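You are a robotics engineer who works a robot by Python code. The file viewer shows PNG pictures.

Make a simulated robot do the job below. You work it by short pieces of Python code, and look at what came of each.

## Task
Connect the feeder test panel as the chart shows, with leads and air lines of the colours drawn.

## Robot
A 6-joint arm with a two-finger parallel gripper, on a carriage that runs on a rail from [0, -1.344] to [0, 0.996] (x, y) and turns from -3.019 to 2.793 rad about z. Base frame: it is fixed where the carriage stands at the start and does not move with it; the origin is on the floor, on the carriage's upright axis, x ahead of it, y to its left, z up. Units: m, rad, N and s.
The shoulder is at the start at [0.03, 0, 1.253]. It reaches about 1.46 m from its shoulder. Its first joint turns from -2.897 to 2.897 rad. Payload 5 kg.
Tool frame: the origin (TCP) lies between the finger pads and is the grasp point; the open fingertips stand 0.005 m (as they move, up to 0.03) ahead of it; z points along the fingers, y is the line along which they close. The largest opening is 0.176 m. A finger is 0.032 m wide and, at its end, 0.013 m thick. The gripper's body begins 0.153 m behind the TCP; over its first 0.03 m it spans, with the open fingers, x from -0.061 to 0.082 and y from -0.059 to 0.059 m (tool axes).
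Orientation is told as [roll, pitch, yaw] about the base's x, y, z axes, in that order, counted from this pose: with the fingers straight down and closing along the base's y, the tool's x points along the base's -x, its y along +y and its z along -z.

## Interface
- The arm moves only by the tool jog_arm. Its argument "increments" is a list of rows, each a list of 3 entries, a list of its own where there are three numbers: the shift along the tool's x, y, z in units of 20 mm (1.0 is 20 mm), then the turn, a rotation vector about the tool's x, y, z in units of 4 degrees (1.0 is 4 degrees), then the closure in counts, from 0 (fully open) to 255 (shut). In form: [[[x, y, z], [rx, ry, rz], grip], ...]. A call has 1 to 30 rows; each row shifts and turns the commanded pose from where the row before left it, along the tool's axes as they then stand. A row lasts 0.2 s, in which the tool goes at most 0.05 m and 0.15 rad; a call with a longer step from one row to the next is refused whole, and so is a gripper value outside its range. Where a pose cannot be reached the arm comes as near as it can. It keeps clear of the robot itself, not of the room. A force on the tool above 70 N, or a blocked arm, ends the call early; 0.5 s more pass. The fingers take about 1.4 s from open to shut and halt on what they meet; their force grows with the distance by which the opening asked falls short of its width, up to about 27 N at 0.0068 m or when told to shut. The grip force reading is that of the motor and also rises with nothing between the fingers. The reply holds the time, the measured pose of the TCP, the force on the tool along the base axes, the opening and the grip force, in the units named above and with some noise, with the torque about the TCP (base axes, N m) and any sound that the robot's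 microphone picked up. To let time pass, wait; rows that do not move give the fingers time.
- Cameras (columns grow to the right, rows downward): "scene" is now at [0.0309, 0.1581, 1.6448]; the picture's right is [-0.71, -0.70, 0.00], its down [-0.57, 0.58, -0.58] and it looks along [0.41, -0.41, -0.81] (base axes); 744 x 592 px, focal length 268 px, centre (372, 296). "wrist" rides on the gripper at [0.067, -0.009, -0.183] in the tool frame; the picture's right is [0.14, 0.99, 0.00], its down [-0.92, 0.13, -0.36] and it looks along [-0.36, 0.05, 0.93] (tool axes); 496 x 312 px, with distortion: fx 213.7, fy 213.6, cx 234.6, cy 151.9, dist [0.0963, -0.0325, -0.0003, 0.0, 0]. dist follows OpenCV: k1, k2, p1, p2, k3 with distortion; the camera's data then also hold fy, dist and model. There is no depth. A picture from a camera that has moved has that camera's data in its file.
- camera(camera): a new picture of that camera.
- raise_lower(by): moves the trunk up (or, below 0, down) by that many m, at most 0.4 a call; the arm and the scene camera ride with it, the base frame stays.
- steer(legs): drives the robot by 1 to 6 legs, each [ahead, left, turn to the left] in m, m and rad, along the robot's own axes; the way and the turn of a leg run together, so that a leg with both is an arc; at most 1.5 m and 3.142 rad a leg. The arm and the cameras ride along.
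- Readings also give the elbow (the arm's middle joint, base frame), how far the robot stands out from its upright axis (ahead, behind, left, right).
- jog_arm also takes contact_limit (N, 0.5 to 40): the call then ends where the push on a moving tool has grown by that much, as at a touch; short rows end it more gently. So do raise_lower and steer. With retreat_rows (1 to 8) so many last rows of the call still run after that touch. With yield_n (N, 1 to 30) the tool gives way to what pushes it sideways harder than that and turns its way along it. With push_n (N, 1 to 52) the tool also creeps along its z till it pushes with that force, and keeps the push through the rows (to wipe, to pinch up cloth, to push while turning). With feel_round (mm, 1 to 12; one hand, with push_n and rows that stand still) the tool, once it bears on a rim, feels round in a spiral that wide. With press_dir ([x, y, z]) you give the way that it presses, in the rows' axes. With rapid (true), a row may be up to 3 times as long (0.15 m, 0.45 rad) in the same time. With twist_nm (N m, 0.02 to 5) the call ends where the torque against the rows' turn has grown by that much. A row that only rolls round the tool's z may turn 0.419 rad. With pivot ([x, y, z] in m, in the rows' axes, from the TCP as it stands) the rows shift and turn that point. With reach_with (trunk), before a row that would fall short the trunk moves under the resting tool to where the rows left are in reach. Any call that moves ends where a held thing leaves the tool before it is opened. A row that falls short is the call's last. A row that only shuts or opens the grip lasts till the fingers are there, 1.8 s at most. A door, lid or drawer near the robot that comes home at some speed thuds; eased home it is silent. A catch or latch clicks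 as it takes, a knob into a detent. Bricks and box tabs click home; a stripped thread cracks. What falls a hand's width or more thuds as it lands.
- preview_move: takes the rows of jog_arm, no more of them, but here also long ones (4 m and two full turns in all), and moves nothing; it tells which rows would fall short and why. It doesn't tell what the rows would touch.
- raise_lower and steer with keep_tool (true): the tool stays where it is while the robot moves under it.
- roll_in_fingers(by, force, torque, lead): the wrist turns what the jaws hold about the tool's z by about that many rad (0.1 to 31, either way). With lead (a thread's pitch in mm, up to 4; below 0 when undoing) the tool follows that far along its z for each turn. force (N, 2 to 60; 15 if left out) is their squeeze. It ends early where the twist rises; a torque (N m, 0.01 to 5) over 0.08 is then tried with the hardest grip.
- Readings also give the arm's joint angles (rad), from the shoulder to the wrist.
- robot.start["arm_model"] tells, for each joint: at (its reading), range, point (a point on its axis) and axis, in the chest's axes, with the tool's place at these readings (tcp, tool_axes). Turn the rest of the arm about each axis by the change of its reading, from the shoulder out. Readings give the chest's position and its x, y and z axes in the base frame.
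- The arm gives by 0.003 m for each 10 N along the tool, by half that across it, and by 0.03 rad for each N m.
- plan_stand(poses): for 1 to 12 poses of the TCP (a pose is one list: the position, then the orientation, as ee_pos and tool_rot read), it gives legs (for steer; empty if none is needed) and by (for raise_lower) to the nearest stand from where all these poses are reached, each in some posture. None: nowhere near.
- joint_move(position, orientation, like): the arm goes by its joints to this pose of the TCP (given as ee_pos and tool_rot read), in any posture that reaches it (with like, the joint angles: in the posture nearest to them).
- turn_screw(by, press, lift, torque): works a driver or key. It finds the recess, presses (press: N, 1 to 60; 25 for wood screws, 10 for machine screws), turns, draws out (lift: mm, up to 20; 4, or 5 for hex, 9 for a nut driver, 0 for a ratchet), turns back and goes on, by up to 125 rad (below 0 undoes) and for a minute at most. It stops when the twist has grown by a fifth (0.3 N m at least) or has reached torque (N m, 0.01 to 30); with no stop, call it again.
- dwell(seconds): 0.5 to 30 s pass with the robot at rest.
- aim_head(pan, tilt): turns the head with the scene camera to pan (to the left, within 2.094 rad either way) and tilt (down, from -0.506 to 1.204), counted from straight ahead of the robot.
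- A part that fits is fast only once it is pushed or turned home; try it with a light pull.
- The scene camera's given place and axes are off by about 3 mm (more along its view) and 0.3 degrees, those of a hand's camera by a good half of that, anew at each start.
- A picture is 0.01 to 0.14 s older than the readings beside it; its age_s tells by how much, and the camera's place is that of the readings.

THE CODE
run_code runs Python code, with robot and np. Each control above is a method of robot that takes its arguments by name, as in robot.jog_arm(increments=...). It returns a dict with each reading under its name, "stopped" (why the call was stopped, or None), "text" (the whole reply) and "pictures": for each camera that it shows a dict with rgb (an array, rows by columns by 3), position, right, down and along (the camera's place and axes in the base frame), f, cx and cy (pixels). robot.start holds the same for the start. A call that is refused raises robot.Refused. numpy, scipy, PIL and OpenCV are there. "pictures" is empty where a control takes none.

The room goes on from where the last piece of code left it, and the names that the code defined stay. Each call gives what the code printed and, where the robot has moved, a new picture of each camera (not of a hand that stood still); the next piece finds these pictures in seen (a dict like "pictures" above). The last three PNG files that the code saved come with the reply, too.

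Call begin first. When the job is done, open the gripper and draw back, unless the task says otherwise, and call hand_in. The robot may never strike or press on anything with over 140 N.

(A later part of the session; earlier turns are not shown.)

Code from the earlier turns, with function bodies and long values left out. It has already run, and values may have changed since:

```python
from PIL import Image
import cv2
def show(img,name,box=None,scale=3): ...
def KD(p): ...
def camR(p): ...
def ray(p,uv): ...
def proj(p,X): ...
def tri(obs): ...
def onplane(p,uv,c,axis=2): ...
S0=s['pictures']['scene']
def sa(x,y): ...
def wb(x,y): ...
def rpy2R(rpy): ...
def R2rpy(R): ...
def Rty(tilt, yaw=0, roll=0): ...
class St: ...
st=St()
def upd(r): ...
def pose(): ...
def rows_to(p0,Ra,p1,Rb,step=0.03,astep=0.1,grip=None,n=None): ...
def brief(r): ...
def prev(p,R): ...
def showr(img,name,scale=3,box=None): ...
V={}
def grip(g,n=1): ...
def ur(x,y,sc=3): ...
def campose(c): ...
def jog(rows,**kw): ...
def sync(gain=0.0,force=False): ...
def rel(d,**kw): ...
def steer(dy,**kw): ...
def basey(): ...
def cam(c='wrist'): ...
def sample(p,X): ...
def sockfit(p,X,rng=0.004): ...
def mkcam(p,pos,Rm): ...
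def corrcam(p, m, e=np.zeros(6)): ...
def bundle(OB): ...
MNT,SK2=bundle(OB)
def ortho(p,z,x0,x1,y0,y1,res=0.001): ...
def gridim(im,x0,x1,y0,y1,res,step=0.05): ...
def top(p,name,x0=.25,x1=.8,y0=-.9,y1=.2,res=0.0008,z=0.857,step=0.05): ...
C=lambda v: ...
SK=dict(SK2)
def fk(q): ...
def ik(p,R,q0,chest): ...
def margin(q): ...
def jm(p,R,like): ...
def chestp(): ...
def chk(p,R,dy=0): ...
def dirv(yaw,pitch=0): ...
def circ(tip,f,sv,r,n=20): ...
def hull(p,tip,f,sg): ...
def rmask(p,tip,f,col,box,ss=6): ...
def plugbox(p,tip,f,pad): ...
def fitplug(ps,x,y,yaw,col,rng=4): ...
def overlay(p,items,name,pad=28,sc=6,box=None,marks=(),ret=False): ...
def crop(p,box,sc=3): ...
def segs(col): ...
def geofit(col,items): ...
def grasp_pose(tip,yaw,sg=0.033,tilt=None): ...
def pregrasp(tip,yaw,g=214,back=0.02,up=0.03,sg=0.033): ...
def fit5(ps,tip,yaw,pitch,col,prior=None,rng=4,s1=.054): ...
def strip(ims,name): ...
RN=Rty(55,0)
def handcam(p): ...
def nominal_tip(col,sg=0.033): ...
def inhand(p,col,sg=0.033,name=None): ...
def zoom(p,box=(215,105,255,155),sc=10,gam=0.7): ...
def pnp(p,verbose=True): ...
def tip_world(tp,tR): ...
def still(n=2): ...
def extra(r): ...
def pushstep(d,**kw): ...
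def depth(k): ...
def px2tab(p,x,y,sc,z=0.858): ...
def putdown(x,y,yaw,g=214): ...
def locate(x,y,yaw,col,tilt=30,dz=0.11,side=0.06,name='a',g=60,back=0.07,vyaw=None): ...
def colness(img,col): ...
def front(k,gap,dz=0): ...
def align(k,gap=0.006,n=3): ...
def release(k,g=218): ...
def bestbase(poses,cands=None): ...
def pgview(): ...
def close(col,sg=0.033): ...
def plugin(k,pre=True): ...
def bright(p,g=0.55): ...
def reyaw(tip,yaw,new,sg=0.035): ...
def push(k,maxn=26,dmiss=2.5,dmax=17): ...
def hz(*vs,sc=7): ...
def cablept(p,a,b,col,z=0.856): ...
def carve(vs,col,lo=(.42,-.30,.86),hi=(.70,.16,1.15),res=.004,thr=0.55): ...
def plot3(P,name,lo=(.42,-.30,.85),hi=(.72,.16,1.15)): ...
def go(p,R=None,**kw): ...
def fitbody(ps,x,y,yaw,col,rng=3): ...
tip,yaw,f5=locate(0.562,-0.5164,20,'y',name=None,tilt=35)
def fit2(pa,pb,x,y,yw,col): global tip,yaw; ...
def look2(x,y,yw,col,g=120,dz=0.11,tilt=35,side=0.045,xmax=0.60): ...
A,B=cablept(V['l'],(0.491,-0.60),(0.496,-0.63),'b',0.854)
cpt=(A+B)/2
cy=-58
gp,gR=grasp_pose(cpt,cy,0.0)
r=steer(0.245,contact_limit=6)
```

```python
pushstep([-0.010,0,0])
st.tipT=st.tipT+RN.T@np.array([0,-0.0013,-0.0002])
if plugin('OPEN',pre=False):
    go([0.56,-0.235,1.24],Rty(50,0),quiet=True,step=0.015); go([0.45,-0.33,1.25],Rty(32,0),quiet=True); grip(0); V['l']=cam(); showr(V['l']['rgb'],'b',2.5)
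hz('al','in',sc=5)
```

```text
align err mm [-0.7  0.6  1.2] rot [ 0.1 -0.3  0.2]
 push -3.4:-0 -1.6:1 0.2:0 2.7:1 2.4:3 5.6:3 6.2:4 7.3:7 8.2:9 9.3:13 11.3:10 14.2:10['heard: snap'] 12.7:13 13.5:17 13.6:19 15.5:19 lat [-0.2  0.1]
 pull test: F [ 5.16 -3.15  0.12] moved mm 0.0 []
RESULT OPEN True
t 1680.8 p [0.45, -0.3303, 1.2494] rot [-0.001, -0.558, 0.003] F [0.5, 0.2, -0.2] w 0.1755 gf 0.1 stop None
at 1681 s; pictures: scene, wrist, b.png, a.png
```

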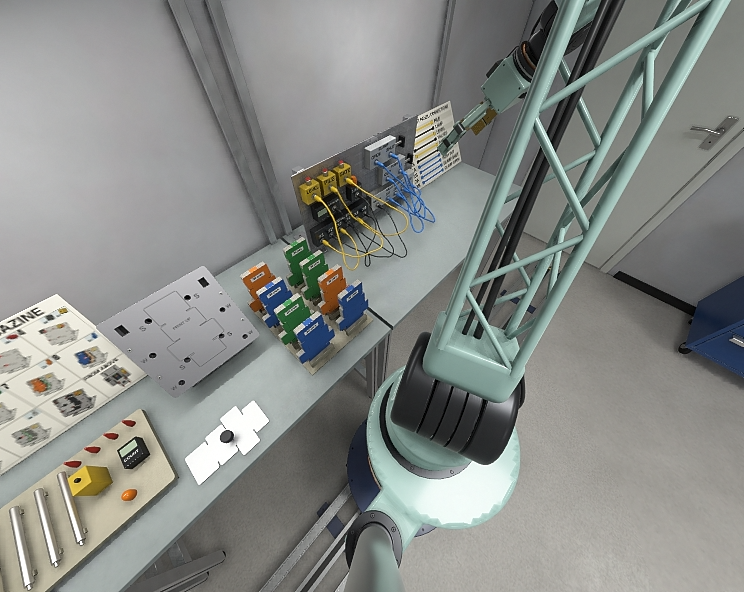

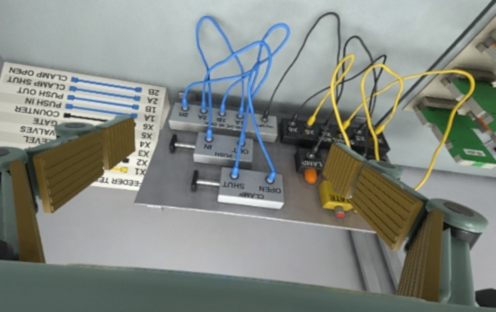

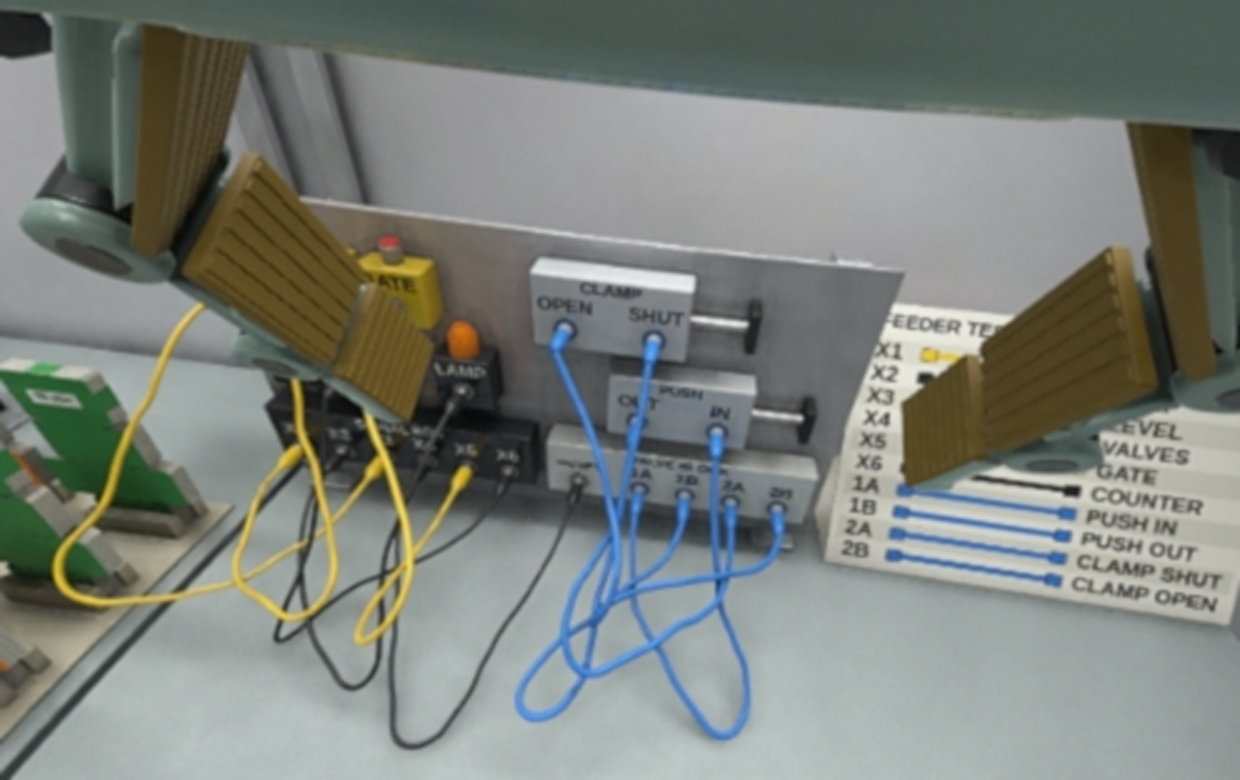

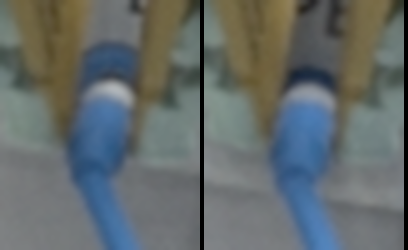

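```python
COL={k:'y' for k in('X1','X3','X5','PILE','LEVEL','GATE')}; COL.update({k:'k' for k in('X2','X4','X6','LAMP','VALVES','COUNTER')}); COL.update({k:'b' for k in('1A','1B','2A','2B','IN','OUT','OPEN','SHUT')})
grip(100); steer(0.10-basey())
go([0.50,-0.60,1.12],Rty(45,35),quiet=True); go([0.56,-0.56,1.08],Rty(48,45),quiet=True); still(1); f1=cam()
go([0.50,-0.60,1.14],Rty(45,30),quiet=True); go([0.48,-0.50,1.25],Rty(35,15),quiet=True); steer(0.25)
go([0.57,-0.24,1.24],Rty(28,35),quiet=True); still(1); f2=cam()
steer(0.2); go([0.58,-0.02,1.24],Rty(16,10),quiet=True); still(1); f3=cam()
def tiles(p,ks,name):
    pc=corrcam(p,MNT); out=[]
    for k in ks:
        uv=proj(pc,SK[k]-[0.015,0,0])[0]; u,v=np.round(uv).astype(int)
        if not(20<u<476 and 20<v<292): continue
        im=overlay(bright(p,0.75),[(SK[k]+[0.0125,0,0],np.array([1.,0,0]),COL[k])],'',box=(u-20,v-20,u+20,v+20),sc=4,ret=True).copy()
        cv2.putText(im,k,(3,14),0,0.5,(255,255,255),1); out.append(im)
    while len(out)%4: out.append(np.zeros_like(out[0]))
    Image.fromarray(np.vstack([np.hstack(out[i:i+4]) for i in range(0,len(out),4)])).save(name+'.png')
tiles(f1,['2B','2A','1B','1A','IN','OUT','SHUT','OPEN'],'a')
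tiles(f2,['VALVES','X6','X5','X4','X3','X2','X1','LAMP','COUNTER','GATE','PILE','LEVEL'],'b')
tiles(f3,['VALVES','X6','X5','X4','X3','X2','X1','LAMP','COUNTER','GATE','PILE','LEVEL'],'c')
```

```text
t 1682.0 p [0.45, -0.3303, 1.2493] rot [-0.001, -0.558, 0.003] F [0.9, -0.2, -0.6] w 0.107 gf 0.1 stop None
t 1684.1 p [0.4489, -0.5668, 1.2498] rot [-0.001, -0.558, 0.003] F [-0.6, -0.2, -0.1] w 0.107 gf 0.0 stop None
 base [0.0009, 0.1017, 1.2532]
t 1693.2 p [0.4808, -0.2469, 1.2498] rot [0.0, -0.61, 0.266] F [0.0, 0.2, 0.4] w 0.107 gf 0.1 stop None
 base [-0.0002, 0.3534, 1.2534]
t 1697.4 p [0.5685, -0.0417, 1.2383] rot [0.001, -0.484, 0.61] F [0.1, -1.1, -0.5] w 0.107 gf 0.0 stop None
 base [-0.0004, 0.5532, 1.2538]
at 1699 s; pictures: scene, wrist, a.png, b.png, c.png
```

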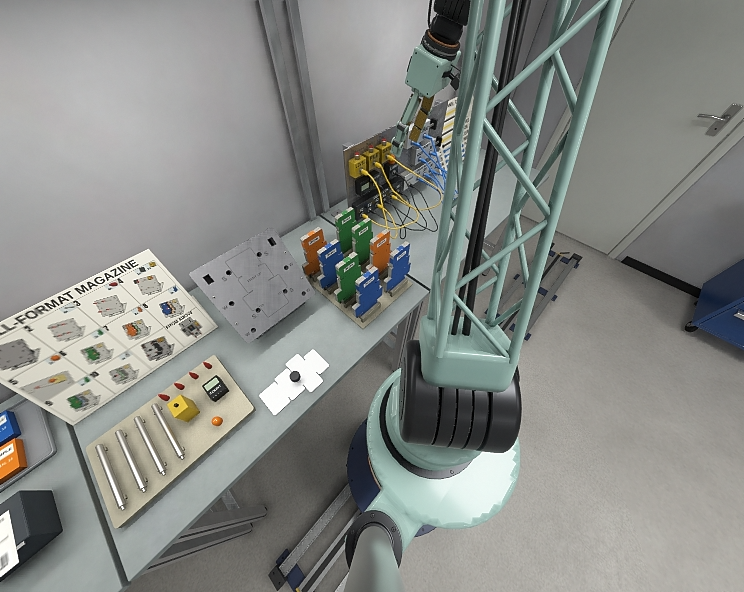

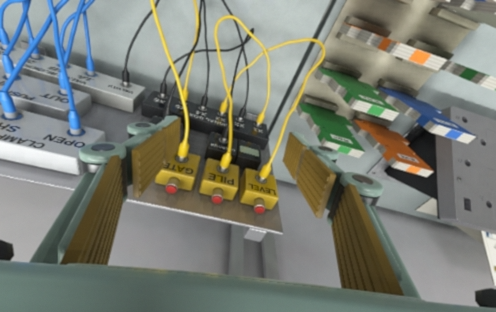

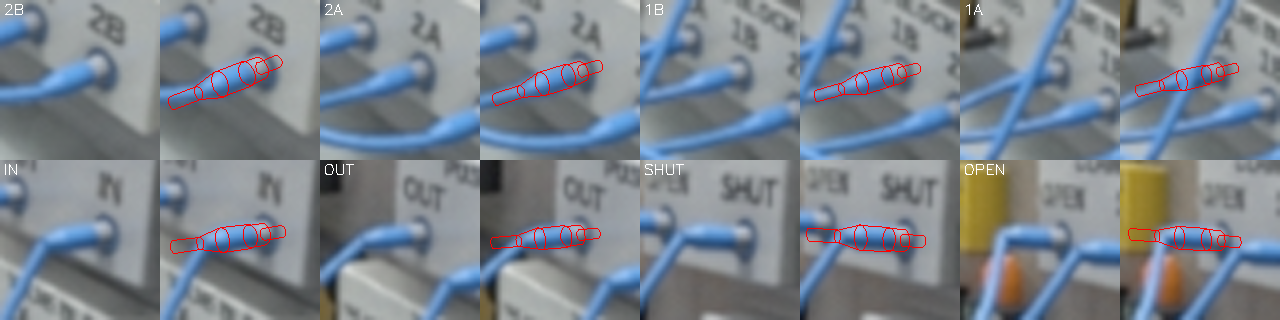

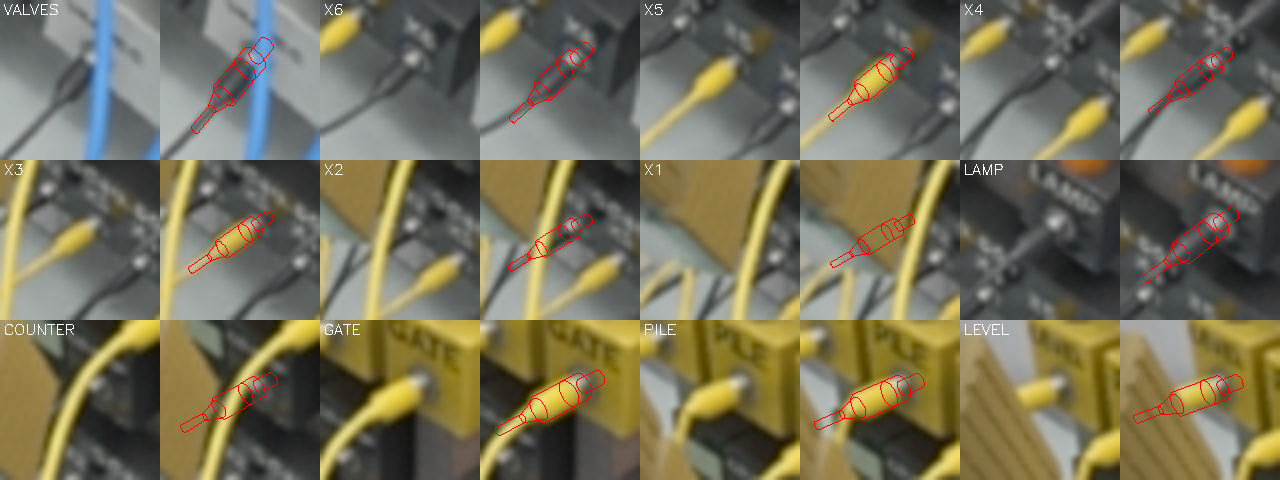

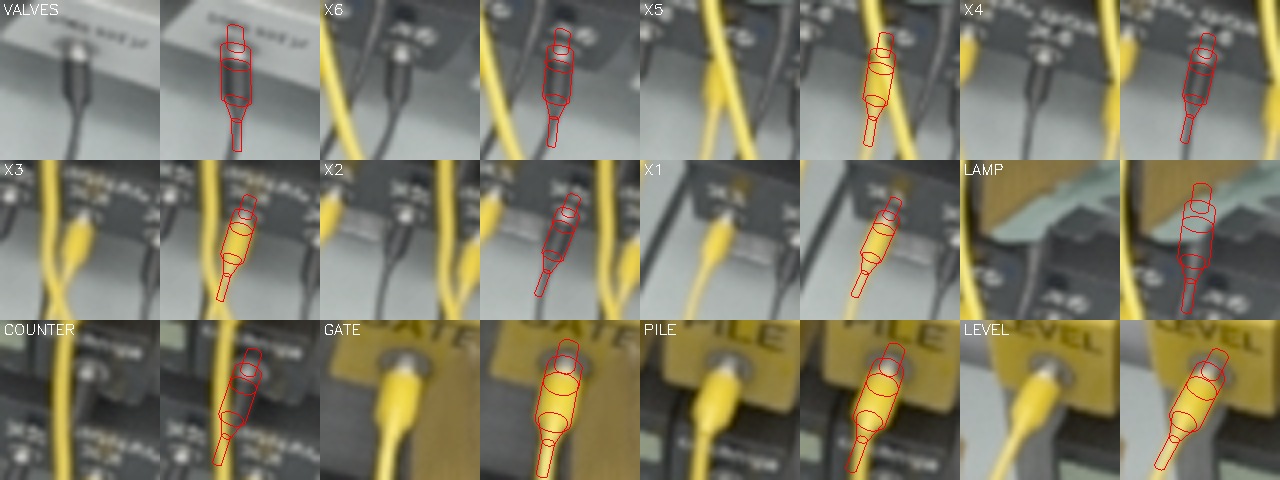

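```python
go([0.50,-0.05,1.34],Rty(30,0),quiet=True); go([0.38,-0.08,1.36],Rty(35,0),quiet=True); grip(0)
steer(-basey()); upd(robot.dwell(seconds=5))
Sx=cam('scene'); print(extra(st.r))
strip([crop(S0,(90,100,480,480),1.9),crop(Sx,(90,100,480,480),1.9)],'a')
```

```text
t 1703.3 p [0.3791, -0.0787, 1.3607] rot [0.002, -0.611, -0.003] F [-0.5, -0.6, -0.4] w 0.1761 gf 0.1 stop None
t 1706.8 p [0.3758, -0.6345, 1.36] rot [0.0, -0.611, -0.012] F [-0.2, -0.7, -0.6] w 0.1761 gf 0.1 stop None
 base [0.0003, -0.0002, 1.2532]
['mean force: [0.04, 0.07, -0.04]']
at 1712 s; pictures: scene, wrist, a.png
```

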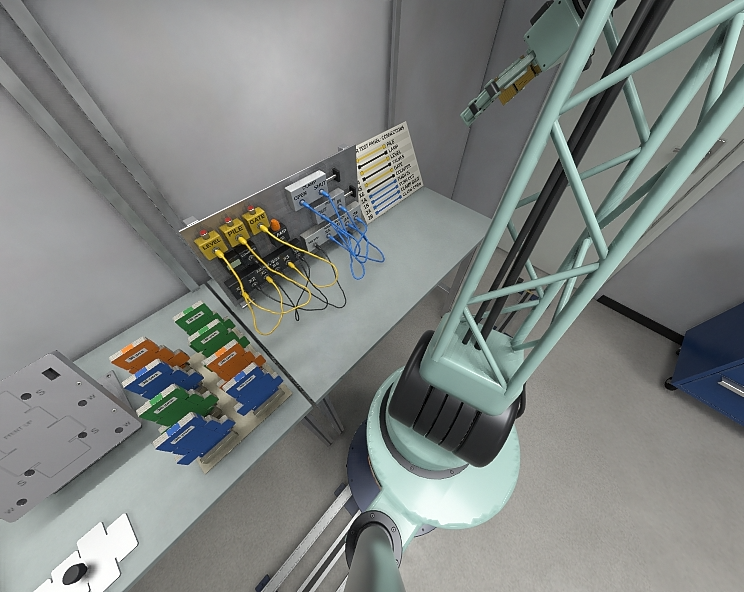

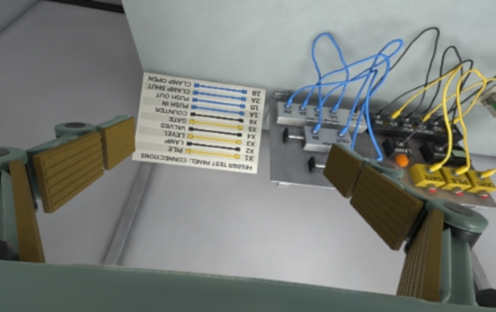

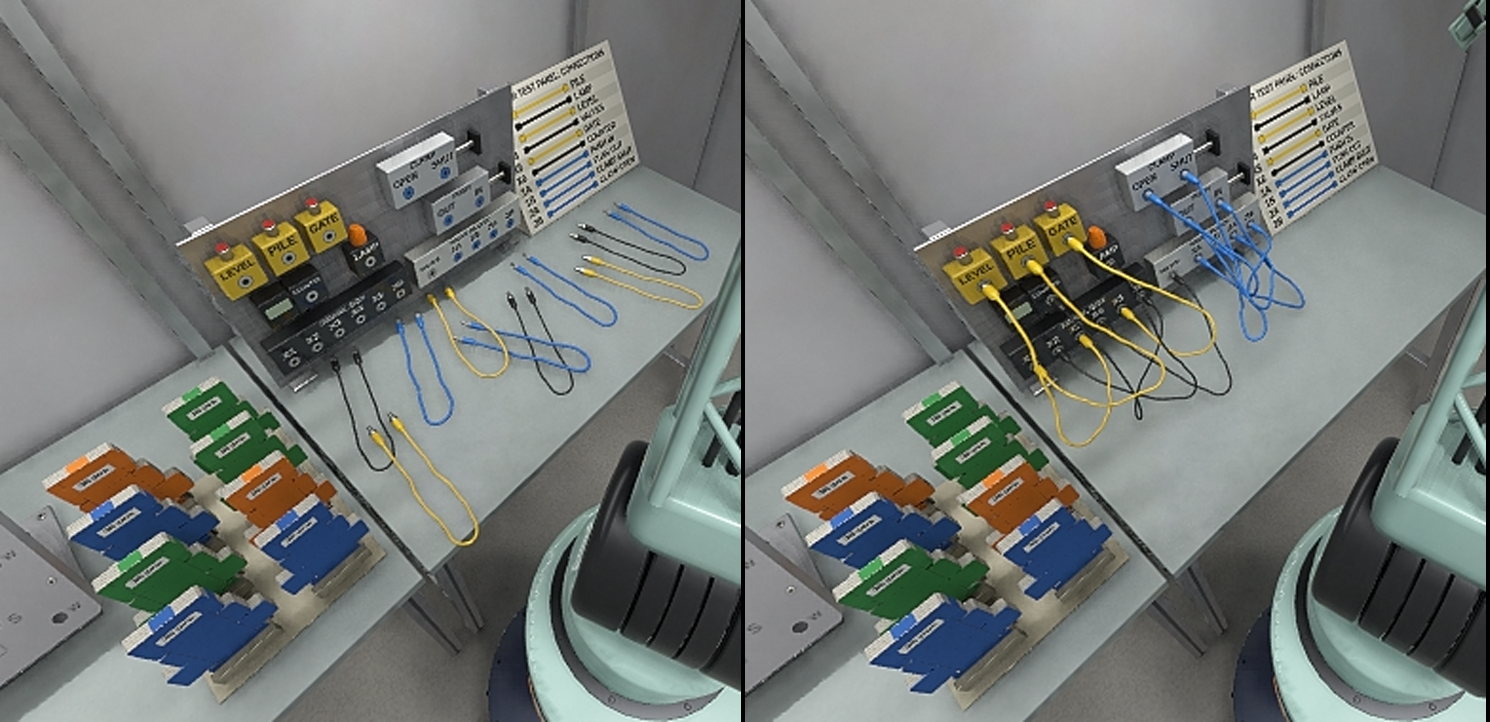

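Request:
hand_in()

```text
Handed in.
```

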